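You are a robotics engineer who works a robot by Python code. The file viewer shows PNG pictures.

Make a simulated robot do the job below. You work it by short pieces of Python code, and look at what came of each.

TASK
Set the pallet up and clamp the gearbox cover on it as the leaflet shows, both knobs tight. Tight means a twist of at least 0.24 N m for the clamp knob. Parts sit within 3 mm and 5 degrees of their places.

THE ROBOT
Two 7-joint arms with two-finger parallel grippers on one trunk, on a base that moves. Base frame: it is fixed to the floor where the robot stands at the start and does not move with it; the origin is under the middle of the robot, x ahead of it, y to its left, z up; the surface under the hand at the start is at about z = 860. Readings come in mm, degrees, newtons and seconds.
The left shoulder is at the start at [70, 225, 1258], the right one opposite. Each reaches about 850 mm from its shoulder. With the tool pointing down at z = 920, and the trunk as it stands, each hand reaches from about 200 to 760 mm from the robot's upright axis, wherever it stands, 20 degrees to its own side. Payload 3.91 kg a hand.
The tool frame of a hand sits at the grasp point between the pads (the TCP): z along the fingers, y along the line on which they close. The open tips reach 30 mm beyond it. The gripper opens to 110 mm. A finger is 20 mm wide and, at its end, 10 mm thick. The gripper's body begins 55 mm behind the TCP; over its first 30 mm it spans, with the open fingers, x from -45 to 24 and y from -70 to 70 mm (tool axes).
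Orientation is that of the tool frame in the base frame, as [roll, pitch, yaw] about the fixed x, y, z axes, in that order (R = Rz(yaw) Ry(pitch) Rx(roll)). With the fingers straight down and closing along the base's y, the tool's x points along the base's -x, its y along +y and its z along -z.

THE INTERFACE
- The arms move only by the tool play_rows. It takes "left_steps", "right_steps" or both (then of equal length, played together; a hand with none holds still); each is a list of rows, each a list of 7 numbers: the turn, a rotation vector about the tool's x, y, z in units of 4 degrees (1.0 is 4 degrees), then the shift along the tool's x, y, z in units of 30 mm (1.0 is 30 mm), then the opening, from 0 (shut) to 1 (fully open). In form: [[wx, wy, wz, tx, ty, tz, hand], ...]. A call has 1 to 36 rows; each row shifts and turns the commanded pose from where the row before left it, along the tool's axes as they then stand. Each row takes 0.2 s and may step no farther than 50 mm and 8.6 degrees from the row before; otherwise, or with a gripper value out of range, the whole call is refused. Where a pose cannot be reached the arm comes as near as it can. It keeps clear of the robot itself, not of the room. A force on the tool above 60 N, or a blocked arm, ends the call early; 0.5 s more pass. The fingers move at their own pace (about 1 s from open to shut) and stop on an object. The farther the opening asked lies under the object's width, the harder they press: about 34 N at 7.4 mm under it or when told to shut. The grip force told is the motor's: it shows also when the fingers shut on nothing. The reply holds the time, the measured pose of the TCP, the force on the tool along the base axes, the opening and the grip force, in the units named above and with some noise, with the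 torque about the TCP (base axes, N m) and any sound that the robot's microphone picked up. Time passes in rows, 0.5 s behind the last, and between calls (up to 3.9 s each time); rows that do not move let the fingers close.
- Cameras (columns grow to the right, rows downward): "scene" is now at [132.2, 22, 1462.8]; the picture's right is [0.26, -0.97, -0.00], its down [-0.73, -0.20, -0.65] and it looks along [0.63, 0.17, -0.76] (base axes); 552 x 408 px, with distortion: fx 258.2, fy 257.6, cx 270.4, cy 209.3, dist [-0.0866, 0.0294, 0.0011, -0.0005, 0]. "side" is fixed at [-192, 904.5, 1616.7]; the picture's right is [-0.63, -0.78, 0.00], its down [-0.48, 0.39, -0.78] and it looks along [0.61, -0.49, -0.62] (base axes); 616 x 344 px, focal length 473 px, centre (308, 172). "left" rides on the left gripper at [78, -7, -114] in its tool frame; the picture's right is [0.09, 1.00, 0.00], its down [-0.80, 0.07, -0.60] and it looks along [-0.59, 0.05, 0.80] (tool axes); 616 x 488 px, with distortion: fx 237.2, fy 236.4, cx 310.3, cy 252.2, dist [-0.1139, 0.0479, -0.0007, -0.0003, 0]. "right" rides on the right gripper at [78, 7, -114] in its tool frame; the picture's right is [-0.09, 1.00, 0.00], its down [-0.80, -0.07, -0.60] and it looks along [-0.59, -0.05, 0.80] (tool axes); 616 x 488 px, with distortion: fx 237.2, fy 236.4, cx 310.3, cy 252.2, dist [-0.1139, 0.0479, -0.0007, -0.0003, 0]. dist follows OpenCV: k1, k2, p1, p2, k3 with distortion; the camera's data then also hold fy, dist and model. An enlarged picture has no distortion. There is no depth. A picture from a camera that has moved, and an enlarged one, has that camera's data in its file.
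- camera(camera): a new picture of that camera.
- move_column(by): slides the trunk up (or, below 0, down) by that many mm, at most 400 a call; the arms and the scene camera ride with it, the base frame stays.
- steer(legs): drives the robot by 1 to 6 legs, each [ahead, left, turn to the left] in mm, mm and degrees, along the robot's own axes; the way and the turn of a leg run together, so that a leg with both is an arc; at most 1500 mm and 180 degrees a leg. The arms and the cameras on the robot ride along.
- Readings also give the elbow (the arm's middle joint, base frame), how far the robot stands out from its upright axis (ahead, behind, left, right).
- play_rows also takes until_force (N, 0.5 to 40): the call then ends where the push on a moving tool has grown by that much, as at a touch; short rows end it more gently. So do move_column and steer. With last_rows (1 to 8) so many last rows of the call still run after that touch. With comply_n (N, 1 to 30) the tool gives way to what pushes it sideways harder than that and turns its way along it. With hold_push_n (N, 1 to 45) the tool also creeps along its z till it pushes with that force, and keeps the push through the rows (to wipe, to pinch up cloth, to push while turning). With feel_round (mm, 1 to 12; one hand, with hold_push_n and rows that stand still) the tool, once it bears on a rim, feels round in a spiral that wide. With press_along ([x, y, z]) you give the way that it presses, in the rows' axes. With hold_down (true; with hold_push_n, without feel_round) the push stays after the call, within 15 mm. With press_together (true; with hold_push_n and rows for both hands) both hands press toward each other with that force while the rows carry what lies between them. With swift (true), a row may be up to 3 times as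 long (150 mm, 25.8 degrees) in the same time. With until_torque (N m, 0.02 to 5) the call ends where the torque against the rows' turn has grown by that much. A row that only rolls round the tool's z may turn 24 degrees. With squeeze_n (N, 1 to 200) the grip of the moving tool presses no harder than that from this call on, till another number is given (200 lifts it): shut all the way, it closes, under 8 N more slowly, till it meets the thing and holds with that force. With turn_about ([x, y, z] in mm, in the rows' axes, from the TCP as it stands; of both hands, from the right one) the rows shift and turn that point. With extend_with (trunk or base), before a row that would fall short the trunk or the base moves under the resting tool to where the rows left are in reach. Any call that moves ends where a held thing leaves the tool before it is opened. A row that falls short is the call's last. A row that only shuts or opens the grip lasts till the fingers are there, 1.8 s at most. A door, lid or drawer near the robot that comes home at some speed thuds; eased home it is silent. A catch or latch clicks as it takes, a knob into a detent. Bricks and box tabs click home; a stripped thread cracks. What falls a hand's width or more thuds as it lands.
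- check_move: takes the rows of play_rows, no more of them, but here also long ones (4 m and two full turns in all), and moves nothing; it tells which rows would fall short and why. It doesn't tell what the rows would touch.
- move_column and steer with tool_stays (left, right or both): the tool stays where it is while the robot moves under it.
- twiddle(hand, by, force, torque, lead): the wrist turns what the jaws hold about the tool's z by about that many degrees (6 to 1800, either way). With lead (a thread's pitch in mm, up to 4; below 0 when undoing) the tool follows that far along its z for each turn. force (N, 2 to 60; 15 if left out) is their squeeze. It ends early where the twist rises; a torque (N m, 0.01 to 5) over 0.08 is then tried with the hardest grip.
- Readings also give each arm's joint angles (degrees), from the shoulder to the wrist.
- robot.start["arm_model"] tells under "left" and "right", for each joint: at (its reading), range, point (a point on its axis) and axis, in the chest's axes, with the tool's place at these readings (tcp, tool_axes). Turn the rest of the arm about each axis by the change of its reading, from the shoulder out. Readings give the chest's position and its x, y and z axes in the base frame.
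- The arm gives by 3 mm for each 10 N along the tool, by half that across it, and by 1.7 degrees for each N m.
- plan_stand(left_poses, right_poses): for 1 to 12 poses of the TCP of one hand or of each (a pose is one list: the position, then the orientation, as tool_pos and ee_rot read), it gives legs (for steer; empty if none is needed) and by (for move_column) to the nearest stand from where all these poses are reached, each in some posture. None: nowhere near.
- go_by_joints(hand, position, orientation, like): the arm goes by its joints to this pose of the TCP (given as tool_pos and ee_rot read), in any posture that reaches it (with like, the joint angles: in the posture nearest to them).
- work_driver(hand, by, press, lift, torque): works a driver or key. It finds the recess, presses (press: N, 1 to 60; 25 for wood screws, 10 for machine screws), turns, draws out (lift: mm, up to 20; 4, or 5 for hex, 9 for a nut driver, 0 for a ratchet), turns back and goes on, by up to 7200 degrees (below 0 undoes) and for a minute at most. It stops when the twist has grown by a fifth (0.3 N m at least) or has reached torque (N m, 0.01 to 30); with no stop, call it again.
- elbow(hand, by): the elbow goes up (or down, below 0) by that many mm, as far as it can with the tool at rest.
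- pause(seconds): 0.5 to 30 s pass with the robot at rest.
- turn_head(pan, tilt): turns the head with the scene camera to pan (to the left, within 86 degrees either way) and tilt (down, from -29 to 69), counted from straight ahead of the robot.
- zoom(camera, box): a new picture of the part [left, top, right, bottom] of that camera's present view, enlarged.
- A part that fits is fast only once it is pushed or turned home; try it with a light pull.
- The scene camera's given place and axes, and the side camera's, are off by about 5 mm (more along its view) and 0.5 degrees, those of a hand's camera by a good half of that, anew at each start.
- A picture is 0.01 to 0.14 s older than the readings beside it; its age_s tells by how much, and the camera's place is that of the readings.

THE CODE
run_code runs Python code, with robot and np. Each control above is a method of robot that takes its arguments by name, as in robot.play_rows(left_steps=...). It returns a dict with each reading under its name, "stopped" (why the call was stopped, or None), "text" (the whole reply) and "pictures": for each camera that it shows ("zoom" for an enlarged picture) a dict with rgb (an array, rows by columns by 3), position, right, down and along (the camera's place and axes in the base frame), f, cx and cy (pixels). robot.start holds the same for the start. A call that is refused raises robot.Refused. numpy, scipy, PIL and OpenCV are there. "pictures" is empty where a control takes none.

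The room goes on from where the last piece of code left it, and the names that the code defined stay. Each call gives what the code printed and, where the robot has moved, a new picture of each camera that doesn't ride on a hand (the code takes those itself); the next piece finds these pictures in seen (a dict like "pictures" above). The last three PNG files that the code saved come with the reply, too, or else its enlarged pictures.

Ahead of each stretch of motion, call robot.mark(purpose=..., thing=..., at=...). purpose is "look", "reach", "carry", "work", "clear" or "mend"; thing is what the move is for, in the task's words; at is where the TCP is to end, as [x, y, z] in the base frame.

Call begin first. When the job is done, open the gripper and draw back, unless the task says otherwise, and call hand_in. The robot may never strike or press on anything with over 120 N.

Request:
begin()

```text
The code runs in /workdir/runs/start0.
time_s: 0.0
left_tool_pos: [433.7, 268.1, 1135.3]
left_ee_rot: [180.0, -0.1, 180.0]
left_ft_force: [0.3, -0.5, 0.1]
left_ft_torque: [-0.01, 0.03, 0.02]
left_width: 109.9
left_finger_force: 0.0
left_joint angles: [-26.2, 135.5, 36.1, 114.9, -71.5, 35.7, 145.5]
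left_elbow: [184.3, 427.4, 1450.0]
right_tool_pos: [368.0, -75.6, 1081.6]
right_ee_rot: [-179.9, -0.1, 179.9]
right_ft_force: [0.8, -0.5, -0.4]
right_ft_torque: [-0.01, -0.02, 0.0]
right_width: 110.3
right_finger_force: 0.1
right_joint angles: [138.7, 24.0, -122.0, 125.5, -56.7, 30.3, -172.0]
right_elbow: [258.9, -328.1, 1458.5]
trunk travel left (down, up): [-753.0, 187.0]
robot x, y, heading: [-0.0, 1.1, -0.0]
stands out: [485.0, 265.0, 509.0, 403.0]
chest position: [3.3, 1.0, 1258.0]
chest axes: [[1.0, 0.0, -0.0035], [0.0, 1.0, -0.0008], [0.0035, 0.0008, 1.0]]
head pan, tilt: [15.2, 49.4]
at 0 s; pictures: scene, side
```

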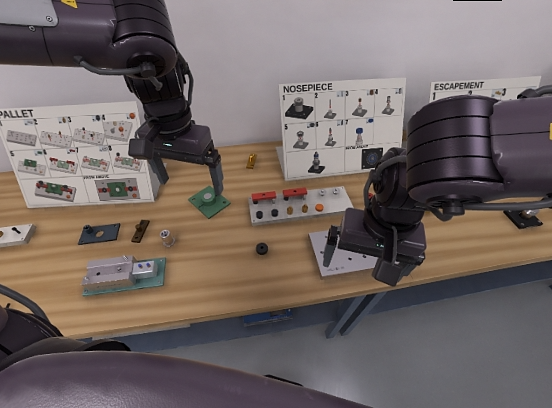

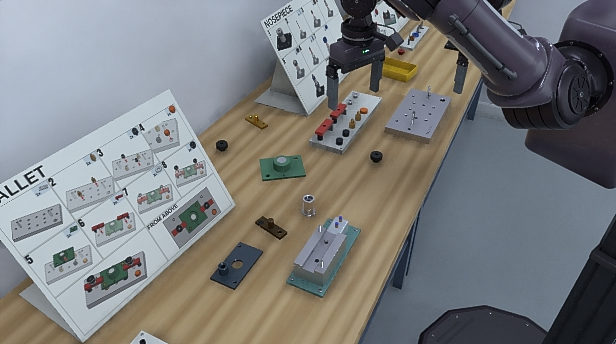

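```python
from PIL import Image
import cv2
def sv(p,name,s=1):
    im=Image.fromarray(p['rgb'] if isinstance(p,dict) else p)
    if s!=1: im=im.resize((int(im.width*s),int(im.height*s)),Image.LANCZOS)
    im.save(name); return im.size
print(robot.start.keys())
print(robot.start['arm_model'])
z=robot.zoom(camera='scene',box=[0,95,160,215]); p=z['pictures']['zoom']; print({k:v for k,v in p.items() if k!='rgb'}, p['rgb'].shape)
sv(p,'a.png',2)
z=robot.zoom(camera='side',box=[0,85,245,344]); p=z['pictures']['zoom']; print({k:v for k,v in p.items() if k!='rgb'}, p['rgb'].shape)
sv(p,'b.png',2)
print(z['text'])
```

```text
dict_keys(['stopped', 'text', 'time_s', 'left_tool_pos', 'left_ee_rot', 'left_ft_force', 'left_ft_torque', 'left_width', 'left_finger_force', 'left_joint angles', 'left_elbow', 'right_tool_pos', 'right_ee_rot', 'right_ft_force', 'right_ft_torque', 'right_width', 'right_finger_force', 'right_joint angles', 'right_elbow', 'trunk travel left (down, up)', 'robot x, y, heading', 'stands out', 'chest position', 'chest axes', 'head pan, tilt', 'pictures', 'arm_model'])
{'left': {'at': [-26.22, 135.45, 36.12, 114.87, -71.48, 35.73, 145.52], 'range': [[-66.0, 170.0], [-23.0, 147.0], [-147.0, 147.0], [2.0, 144.0], [-84.0, 84.0], [-115.0, 115.0], [-172.0, 172.0]], 'point': [[65.6, 154.0, 0.5], [65.6, 224.0, 0.6], [93.7, 287.1, 58.3], [177.5, 425.9, 193.2], [388.0, 242.4, 132.5], [424.4, 267.3, 71.9], [424.8, 267.4, 16.9]], 'axis': [[0.0, -1.0, -0.0008], [0.8986, 0.0004, -0.4387], [-0.3127, -0.701, -0.641], [0.2811, 0.5763, -0.7674], [-0.6653, -0.4593, -0.5886], [-0.5666, 0.824, -0.0026], [-0.0061, -0.0011, 1.0]], 'slides': [False, False, False, False, False, False, False], 'tcp': [425.6, 267.5, -118.1], 'tool_axes': [[-1.0, -0.0005, -0.0061], [-0.0005, 1.0, 0.0011], [0.0061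, 0.0011, -1.0]]}, 'right': {'at': [138.74, 23.96, -122.01, 125.54, -56.73, 30.26, -172.0], 'range': [[-66.0, 170.0], [-23.0, 147.0], [-147.0, 147.0], [2.0, 144.0], [-84.0, 84.0], [-115.0, 115.0], [-172.0, 172.0]], 'point': [[65.6, -156.0, 0.3], [65.6, -226.0, 0.2], [119.6, -262.6, 62.2], [258.2, -332.5, 205.1], [320.9, -83.0, 80.8], [358.8, -77.7, 16.3], [359.1, -77.6, -38.7]], 'axis': [[0.0, -1.0, -0.0008], [0.754, 0.0005, -0.6569], [0.6003, -0.4066, 0.6887], [-0.498, 0.4839, 0.7197], [0.8522, 0.1196, 0.5093], [-0.139, 0.9903, 0.0002], [0.0061, 0.001, -1.0]], 'slides': [False, False, False, False, False, False, False], 'tcp': [359.9, -77.5, -173.7], 'tool_axes': [[-1.0, 0.0001, -0.0061], [0.0001, 1.0, 0.001], [0.0061, 0.001, -1.0]]}}
{'position': array([ 132.2,   22. , 1462.8]), 'right': array([ 2.615e-01, -9.652e-01, -1.000e-04]), 'down': array([-0.7347, -0.199 , -0.6485]), 'along': array([ 0.6259,  0.1697, -0.7612]), 'f': 807.2, 'cx': 902.2, 'cy': 388.1, 'age_s': 0.018} (411, 552, 3)
{'position': array([-192. ,  904.5, 1616.7]), 'right': array([-0.6288, -0.7776,  0.    ]), 'down': array([-0.4846,  0.3919, -0.7821]), 'along': array([ 0.6081, -0.4918, -0.6232]), 'f': 627.7, 'cx': 409.1, 'cy': 115.6, 'age_s': 0.018} (344, 616, 3)
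1.33 times; it has an f, cx and cy of its own
at 0 s; pictures: a.png, b.png
```

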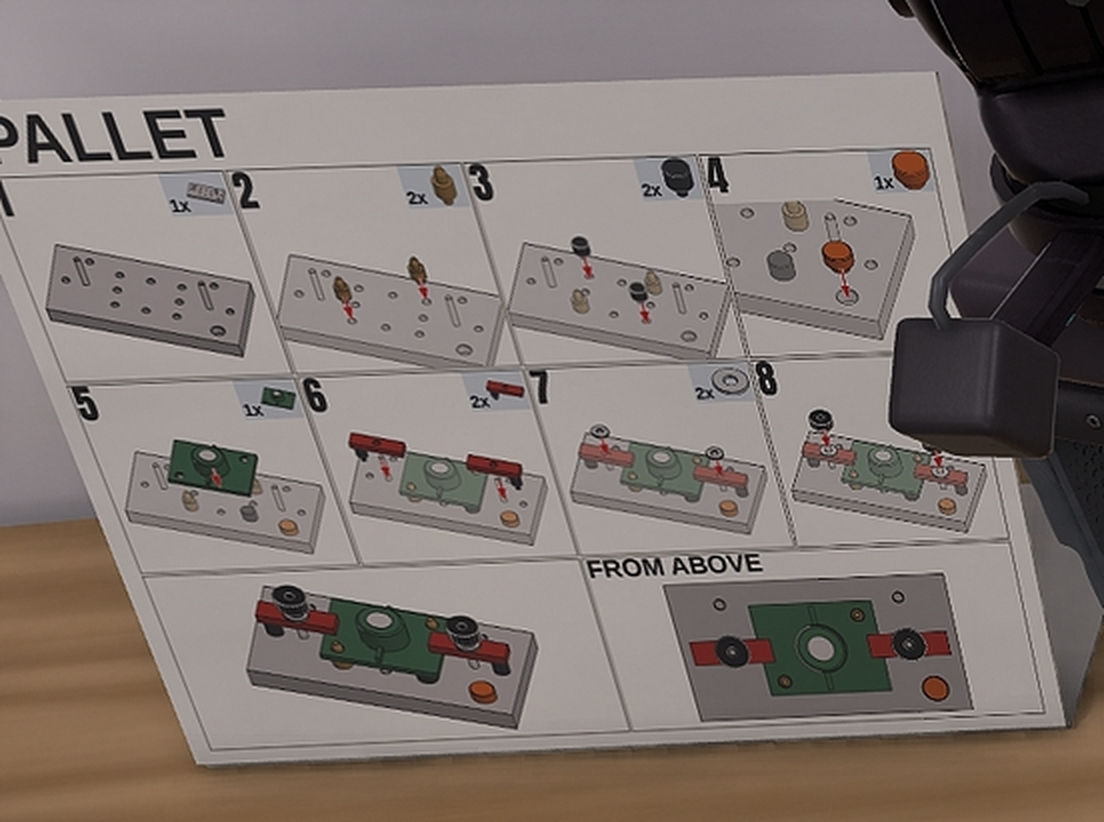

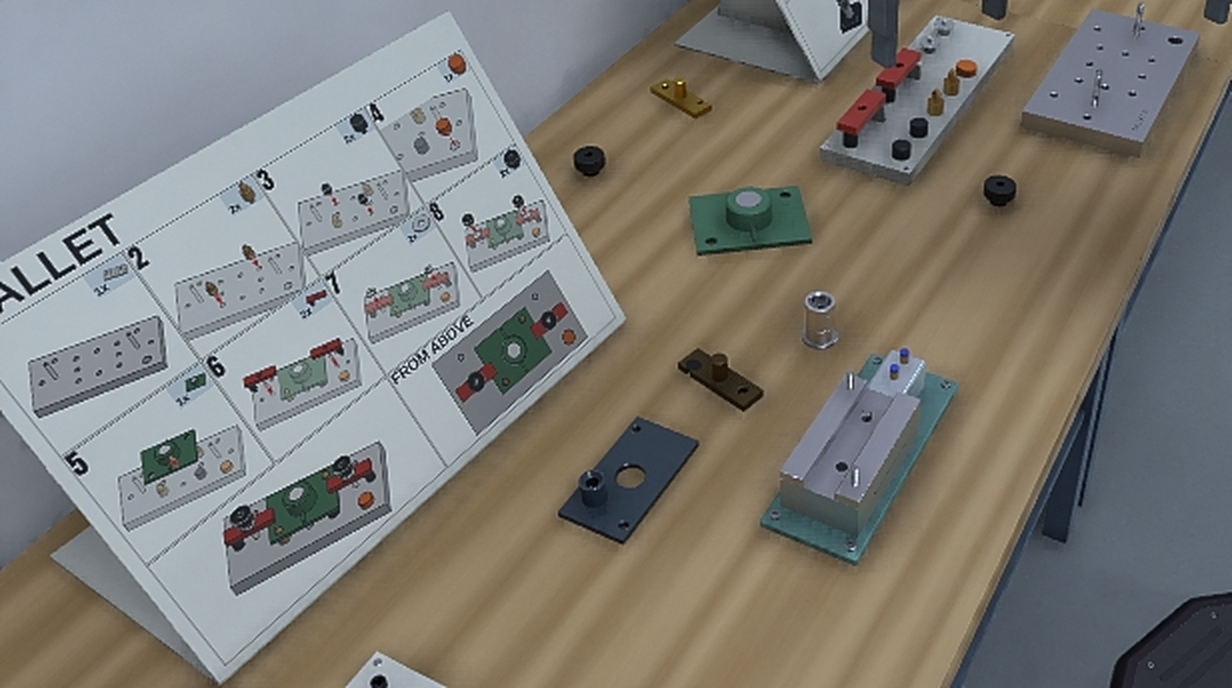

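```python
def zm(cam,box,name=None,s=2):
    p=robot.zoom(camera=cam,box=[float(b) for b in box])['pictures']['zoom']
    if name: sv(p,name,s)
    return p
zm('scene',[0,115,85,160],'a.png',2.5)
zm('scene',[65,108,150,155],'b.png',2.5)
zm('scene',[75,168,145,208],'c.png',2.5)
```

```text
at 0 s; pictures: a.png, b.png, c.png
```

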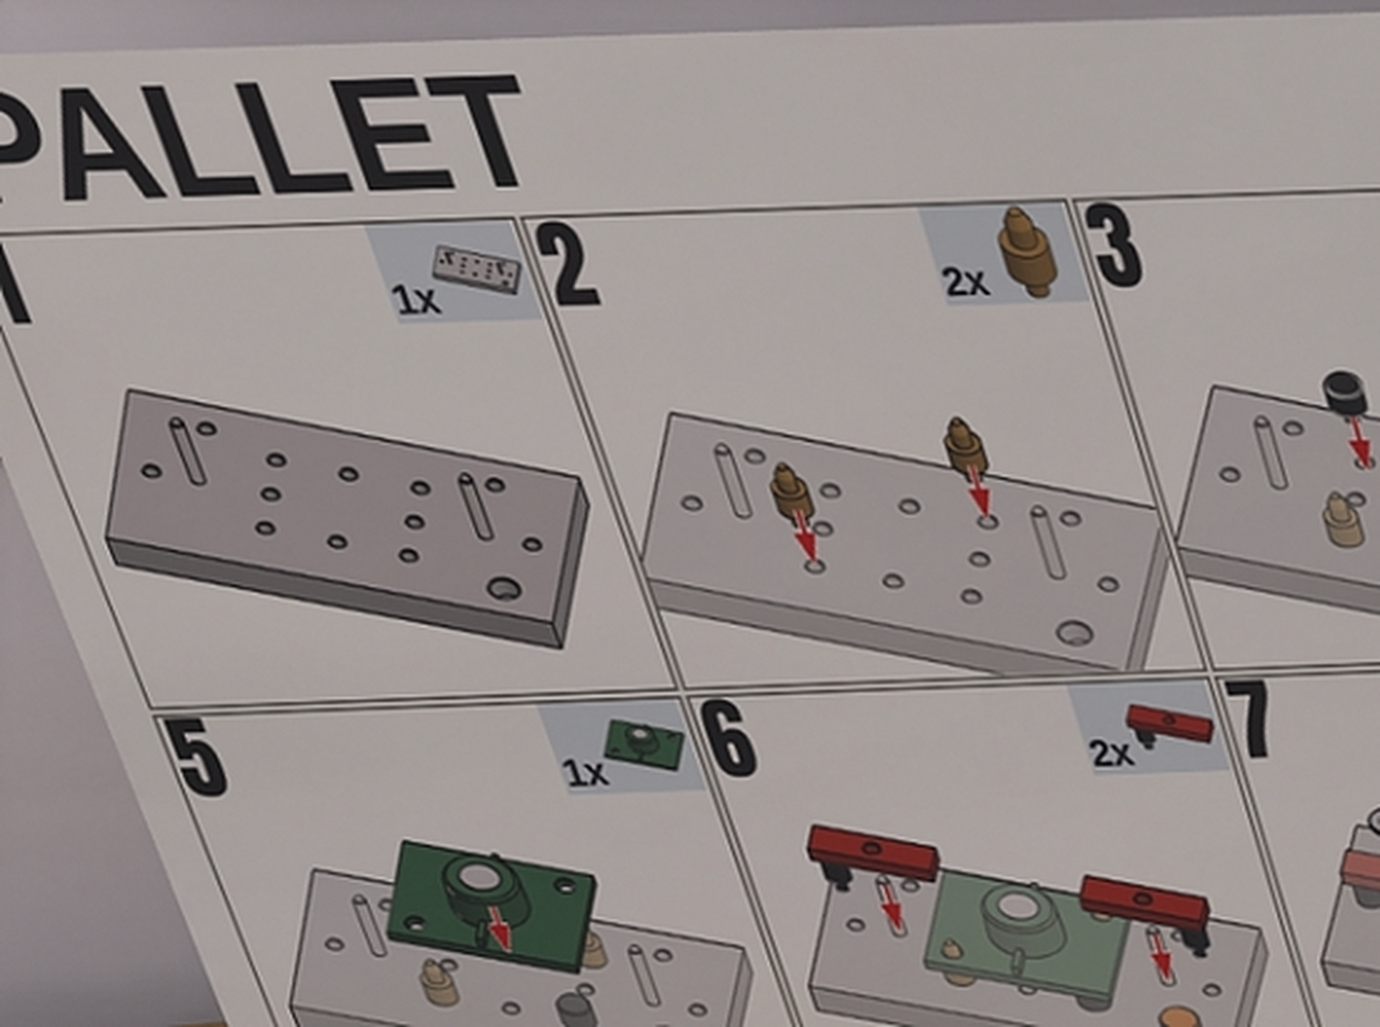

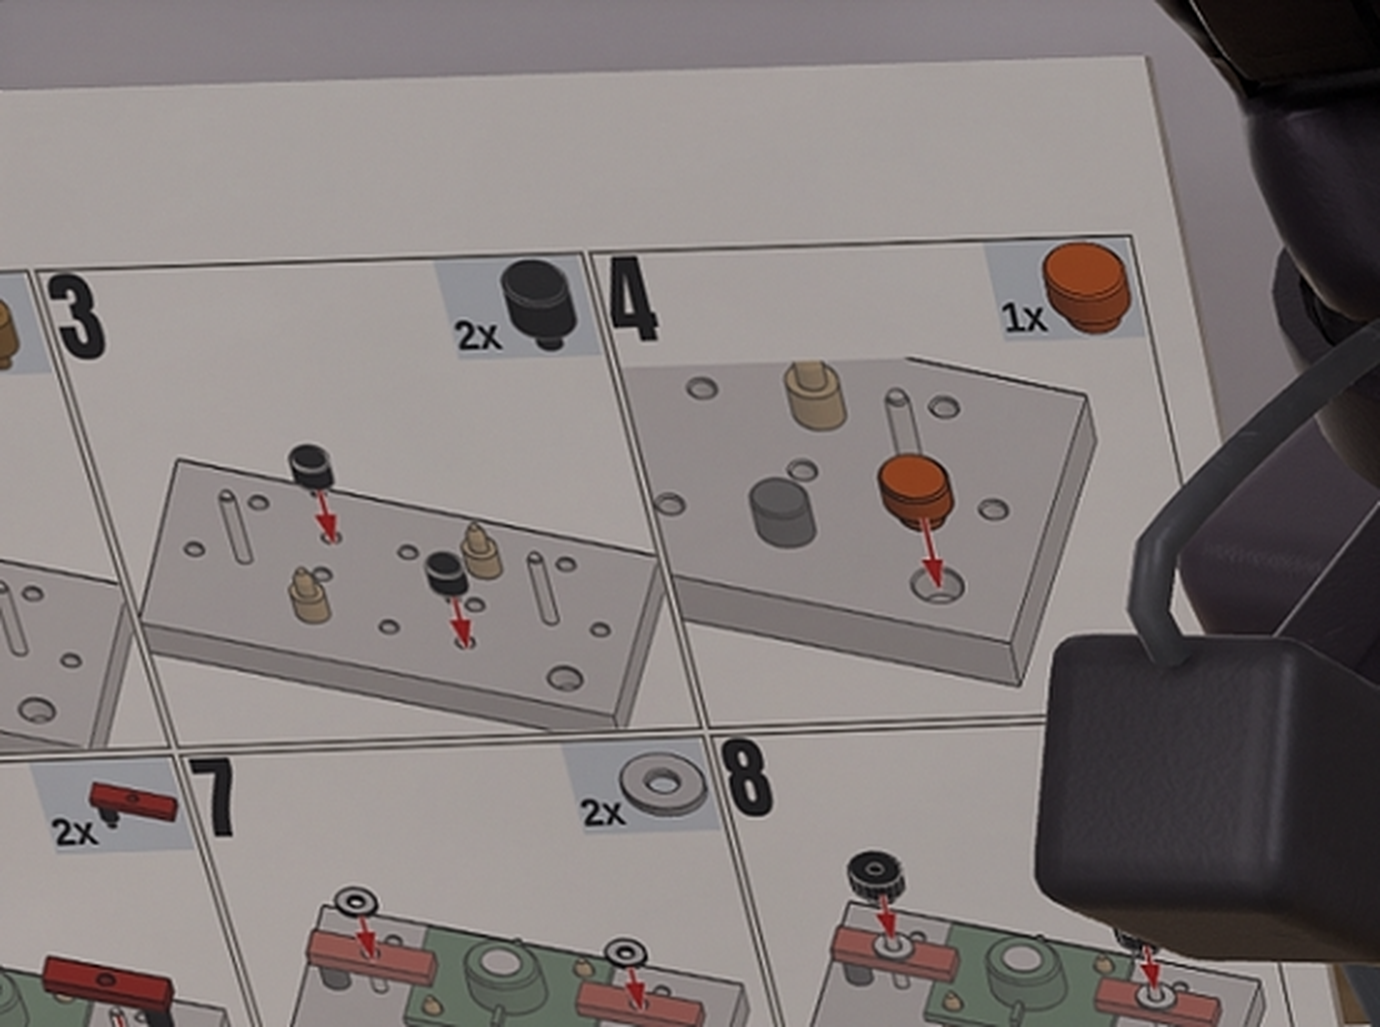

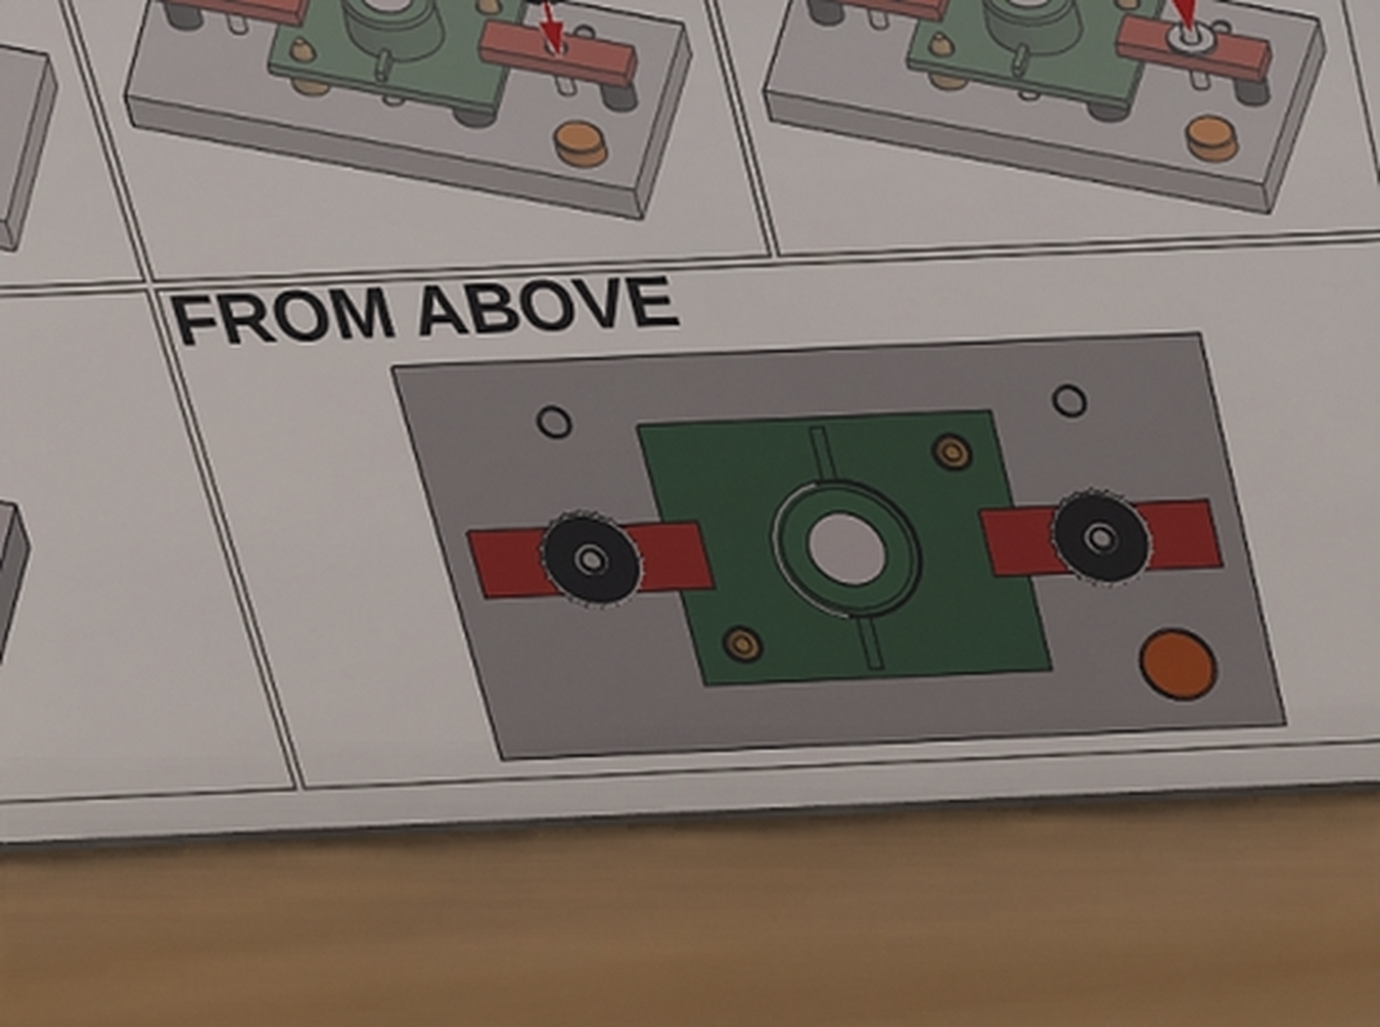

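```python
zm('scene',[8,147,88,182],'a.png',2.5)
zm('scene',[75,140,150,180],'b.png',2.5)
zm('scene',[25,172,85,208],'c.png',2.5)
```

```text
at 0 s; pictures: a.png, b.png, c.png
```

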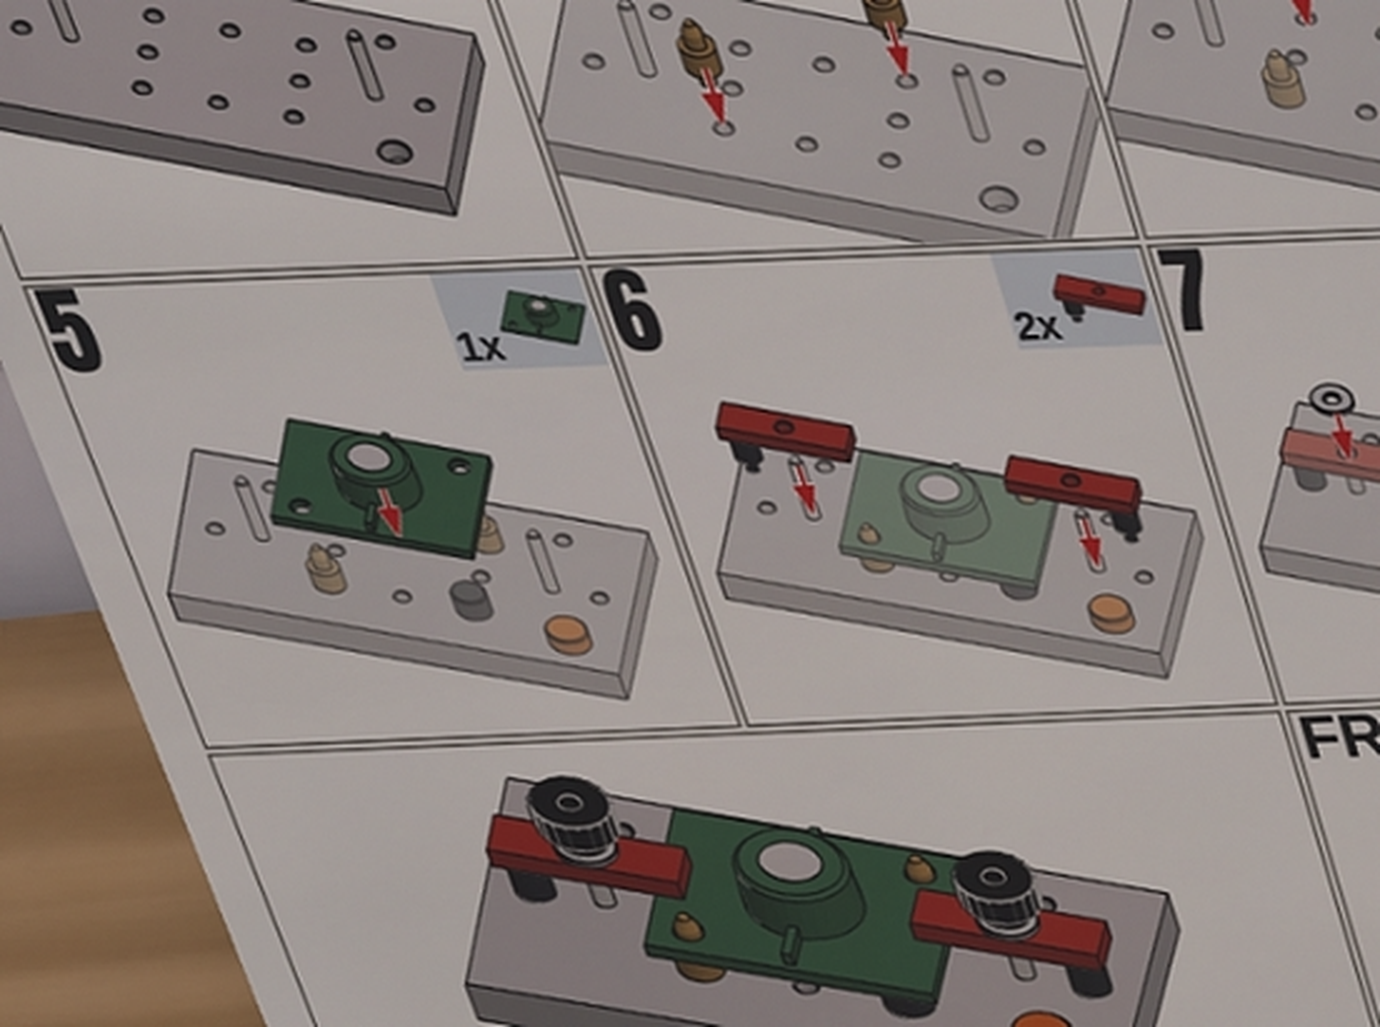

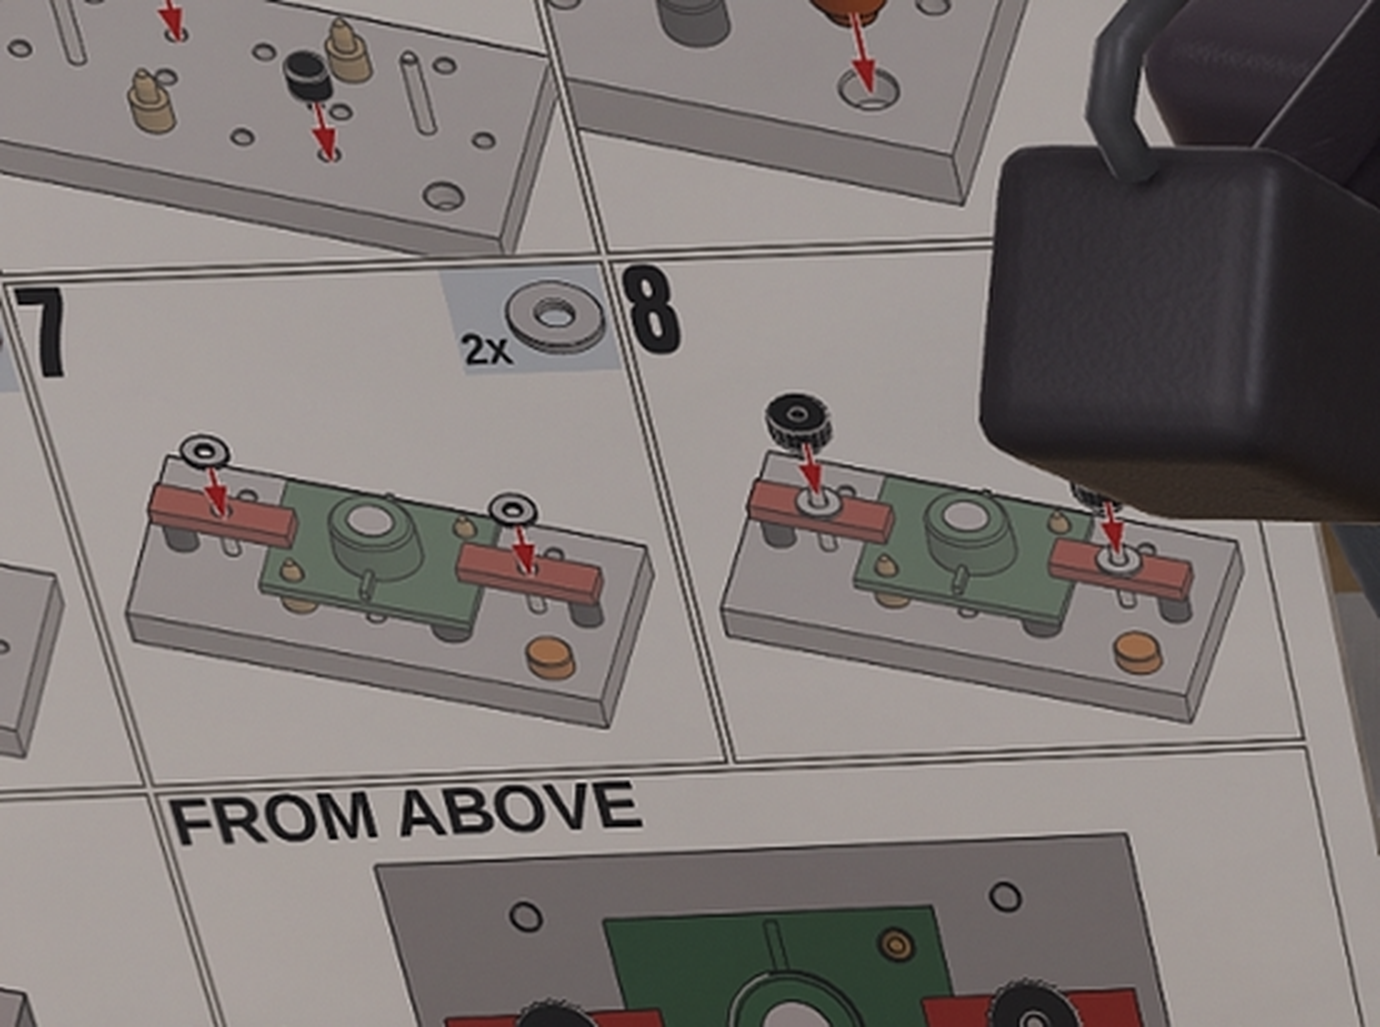

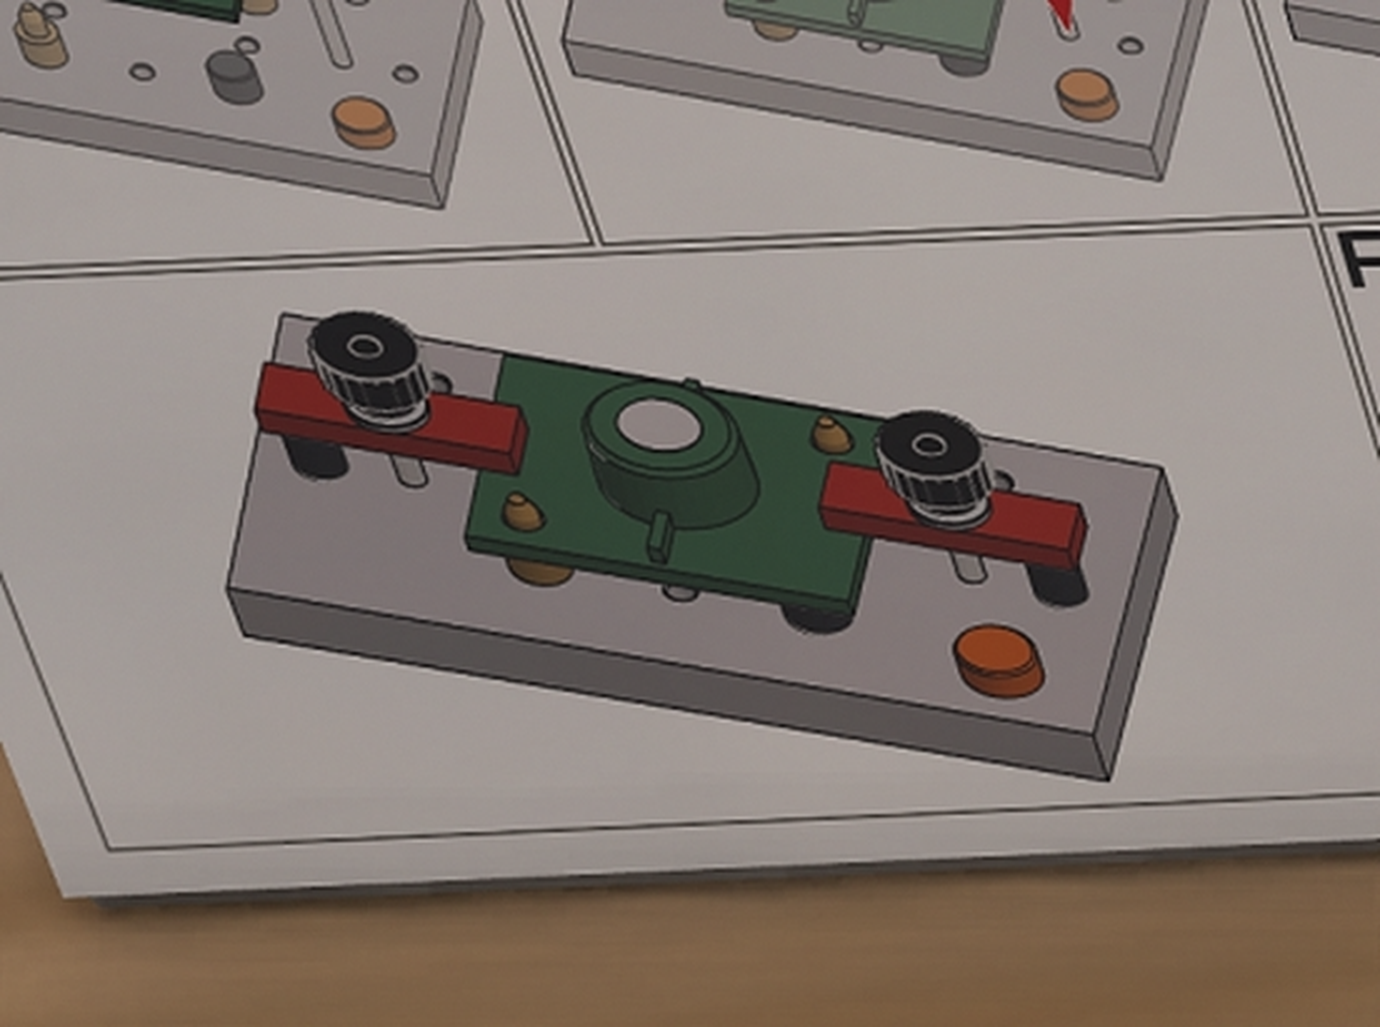

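```python
zm('scene',[240,175,360,235],'a.png',2.5)
zm('side',[300,85,400,160],'b.png',2.5)
zm('side',[370,80,470,150],'c.png',2.5)
```

```text
at 0 s; pictures: a.png, b.png, c.png
```

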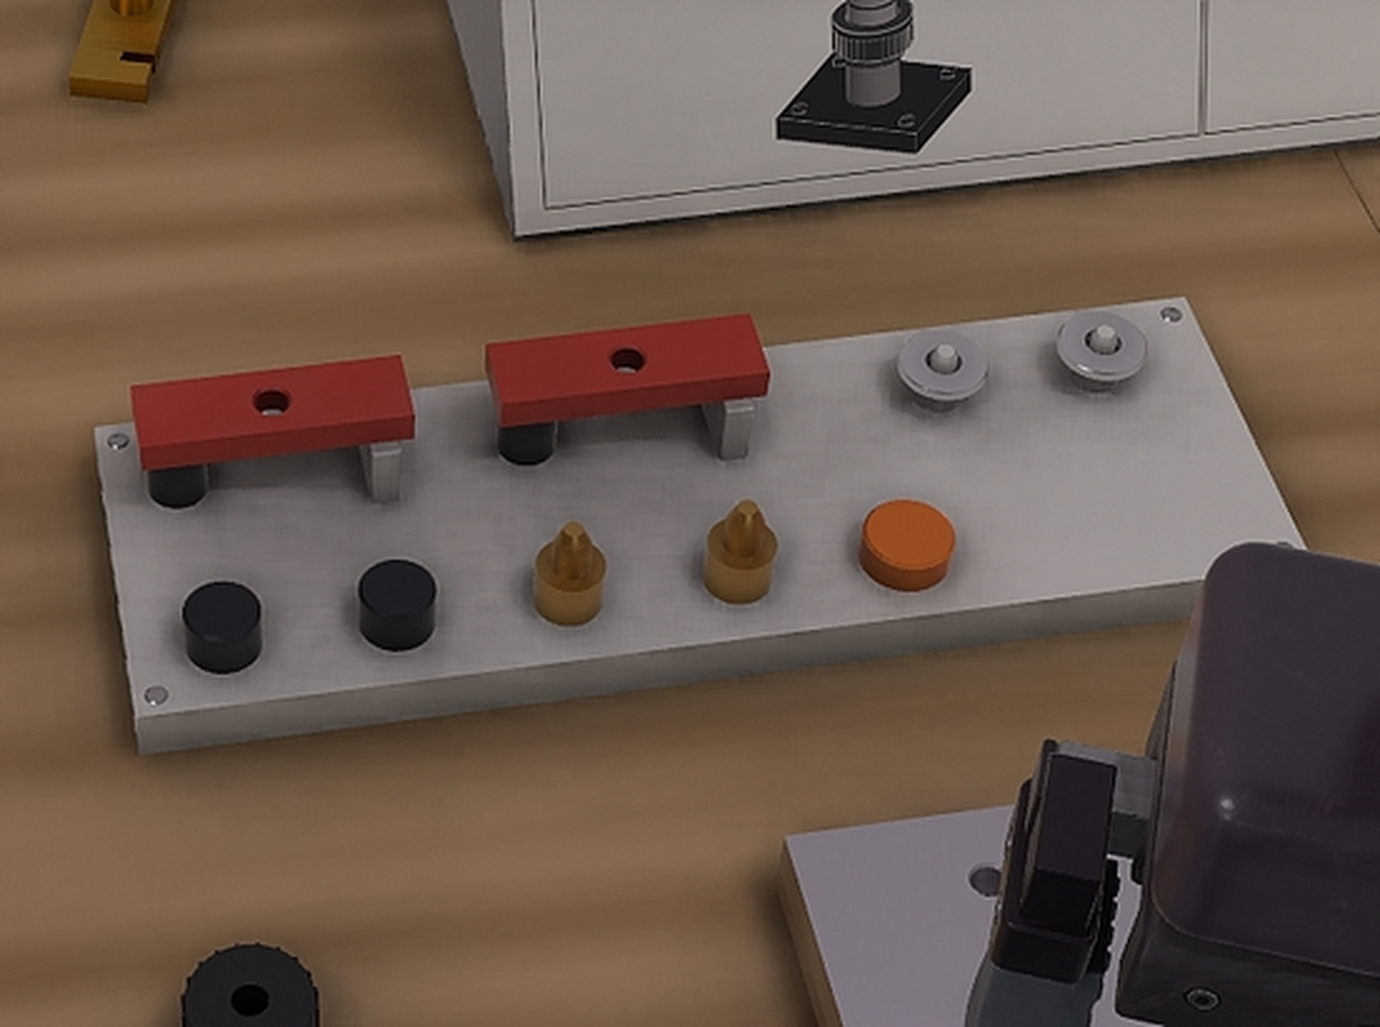

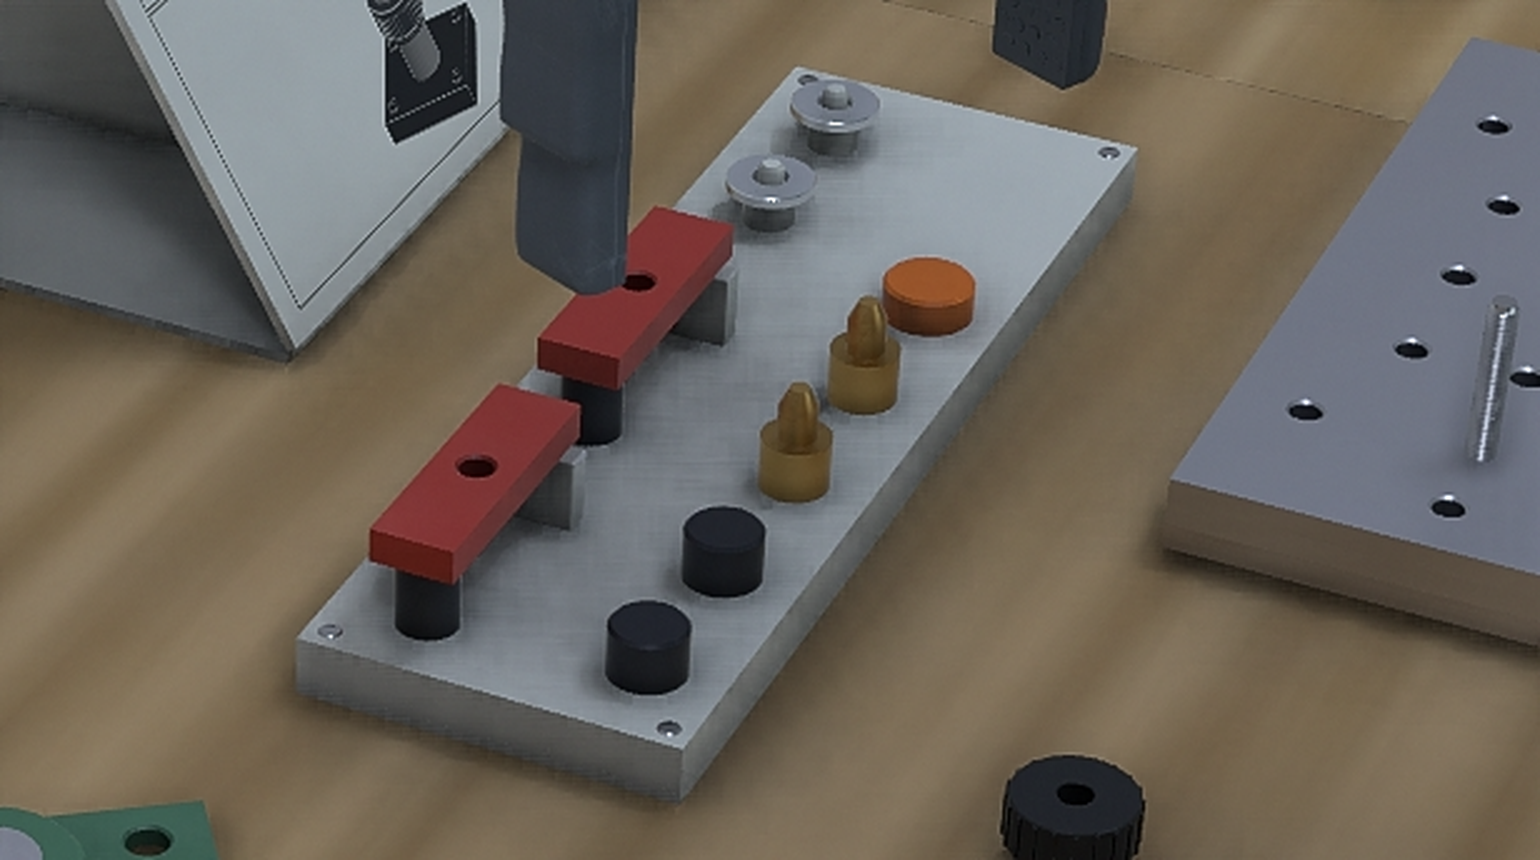

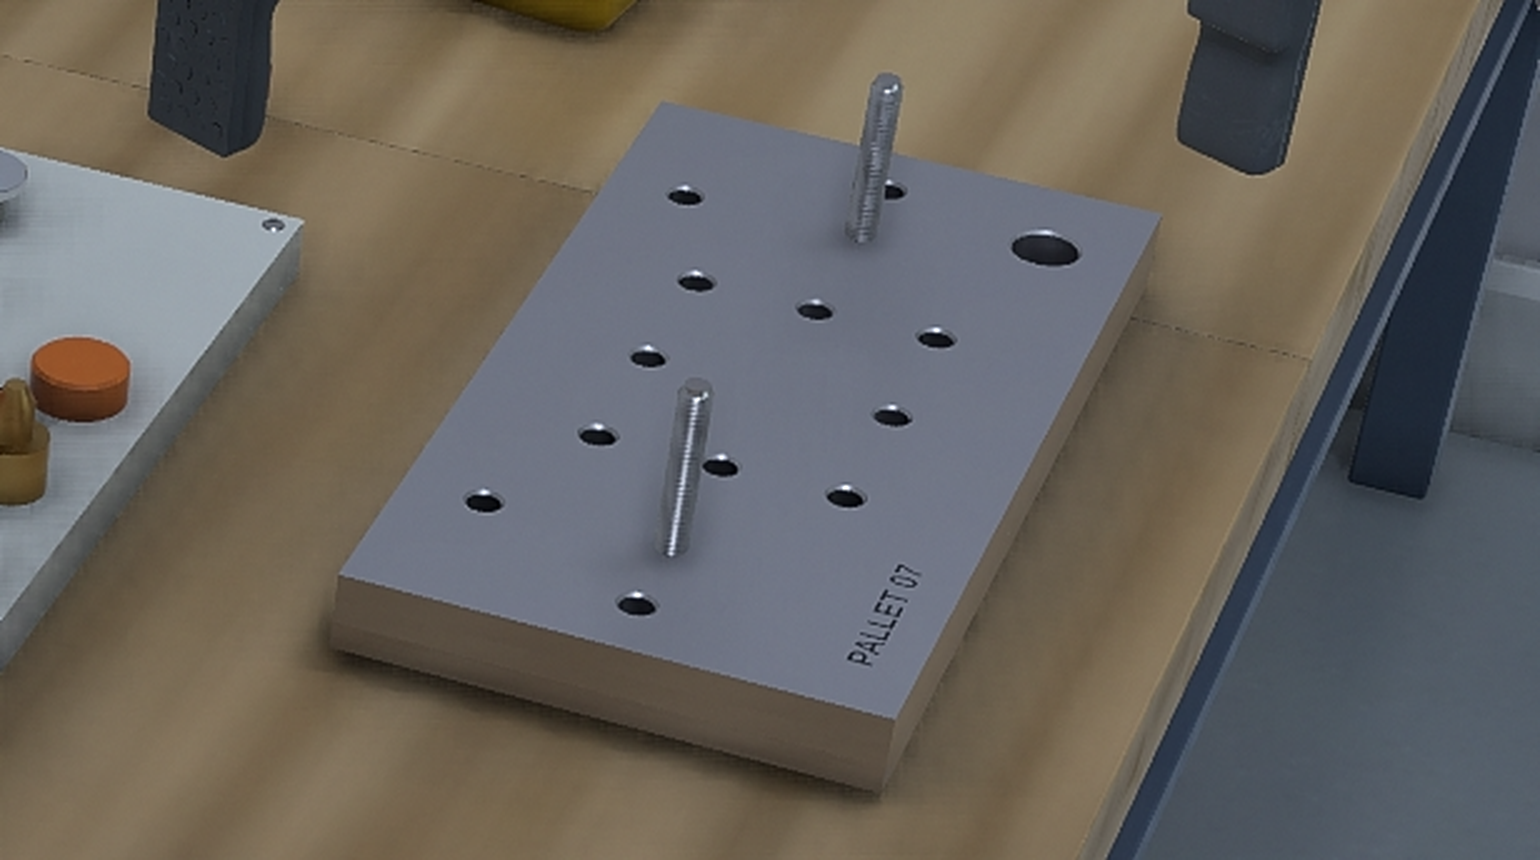

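```python
pl=robot.camera(camera='left')['pictures']['left']; pr=robot.camera(camera='right')['pictures']['right']
for p in (pl,pr): print({k:v for k,v in p.items() if k!='rgb'})
sv(pl,'a.png',2); sv(pr,'b.png',2)
zm('side',[205,125,315,195],'c.png',2.5)
```

```text
{'position': array([ 355.7,  264.4, 1251.5]), 'right': array([-0.0884,  0.9961, -0.0019]), 'down': array([0.8018, 0.0723, 0.5932]), 'along': array([ 0.5911,  0.0509, -0.8051]), 'f': 237.2, 'cx': 310.3, 'cy': 252.2, 'fy': 236.4, 'dist': array([-0.1139,  0.0479, -0.0007, -0.0003,  0.    ]), 'model': 'radial', 'age_s': 0.037}
{'position': array([ 289.6,  -69.5, 1195.4]), 'right': array([ 0.0875,  0.9961, -0.001 ]), 'down': array([ 0.8018, -0.0699,  0.5934]), 'along': array([ 0.591 , -0.0527, -0.8049]), 'f': 237.2, 'cx': 310.3, 'cy': 252.2, 'fy': 236.4, 'dist': array([-0.1139,  0.0479, -0.0007, -0.0003,  0.    ]), 'model': 'radial', 'age_s': 0.023}
at 0 s; pictures: a.png, b.png, c.png
```

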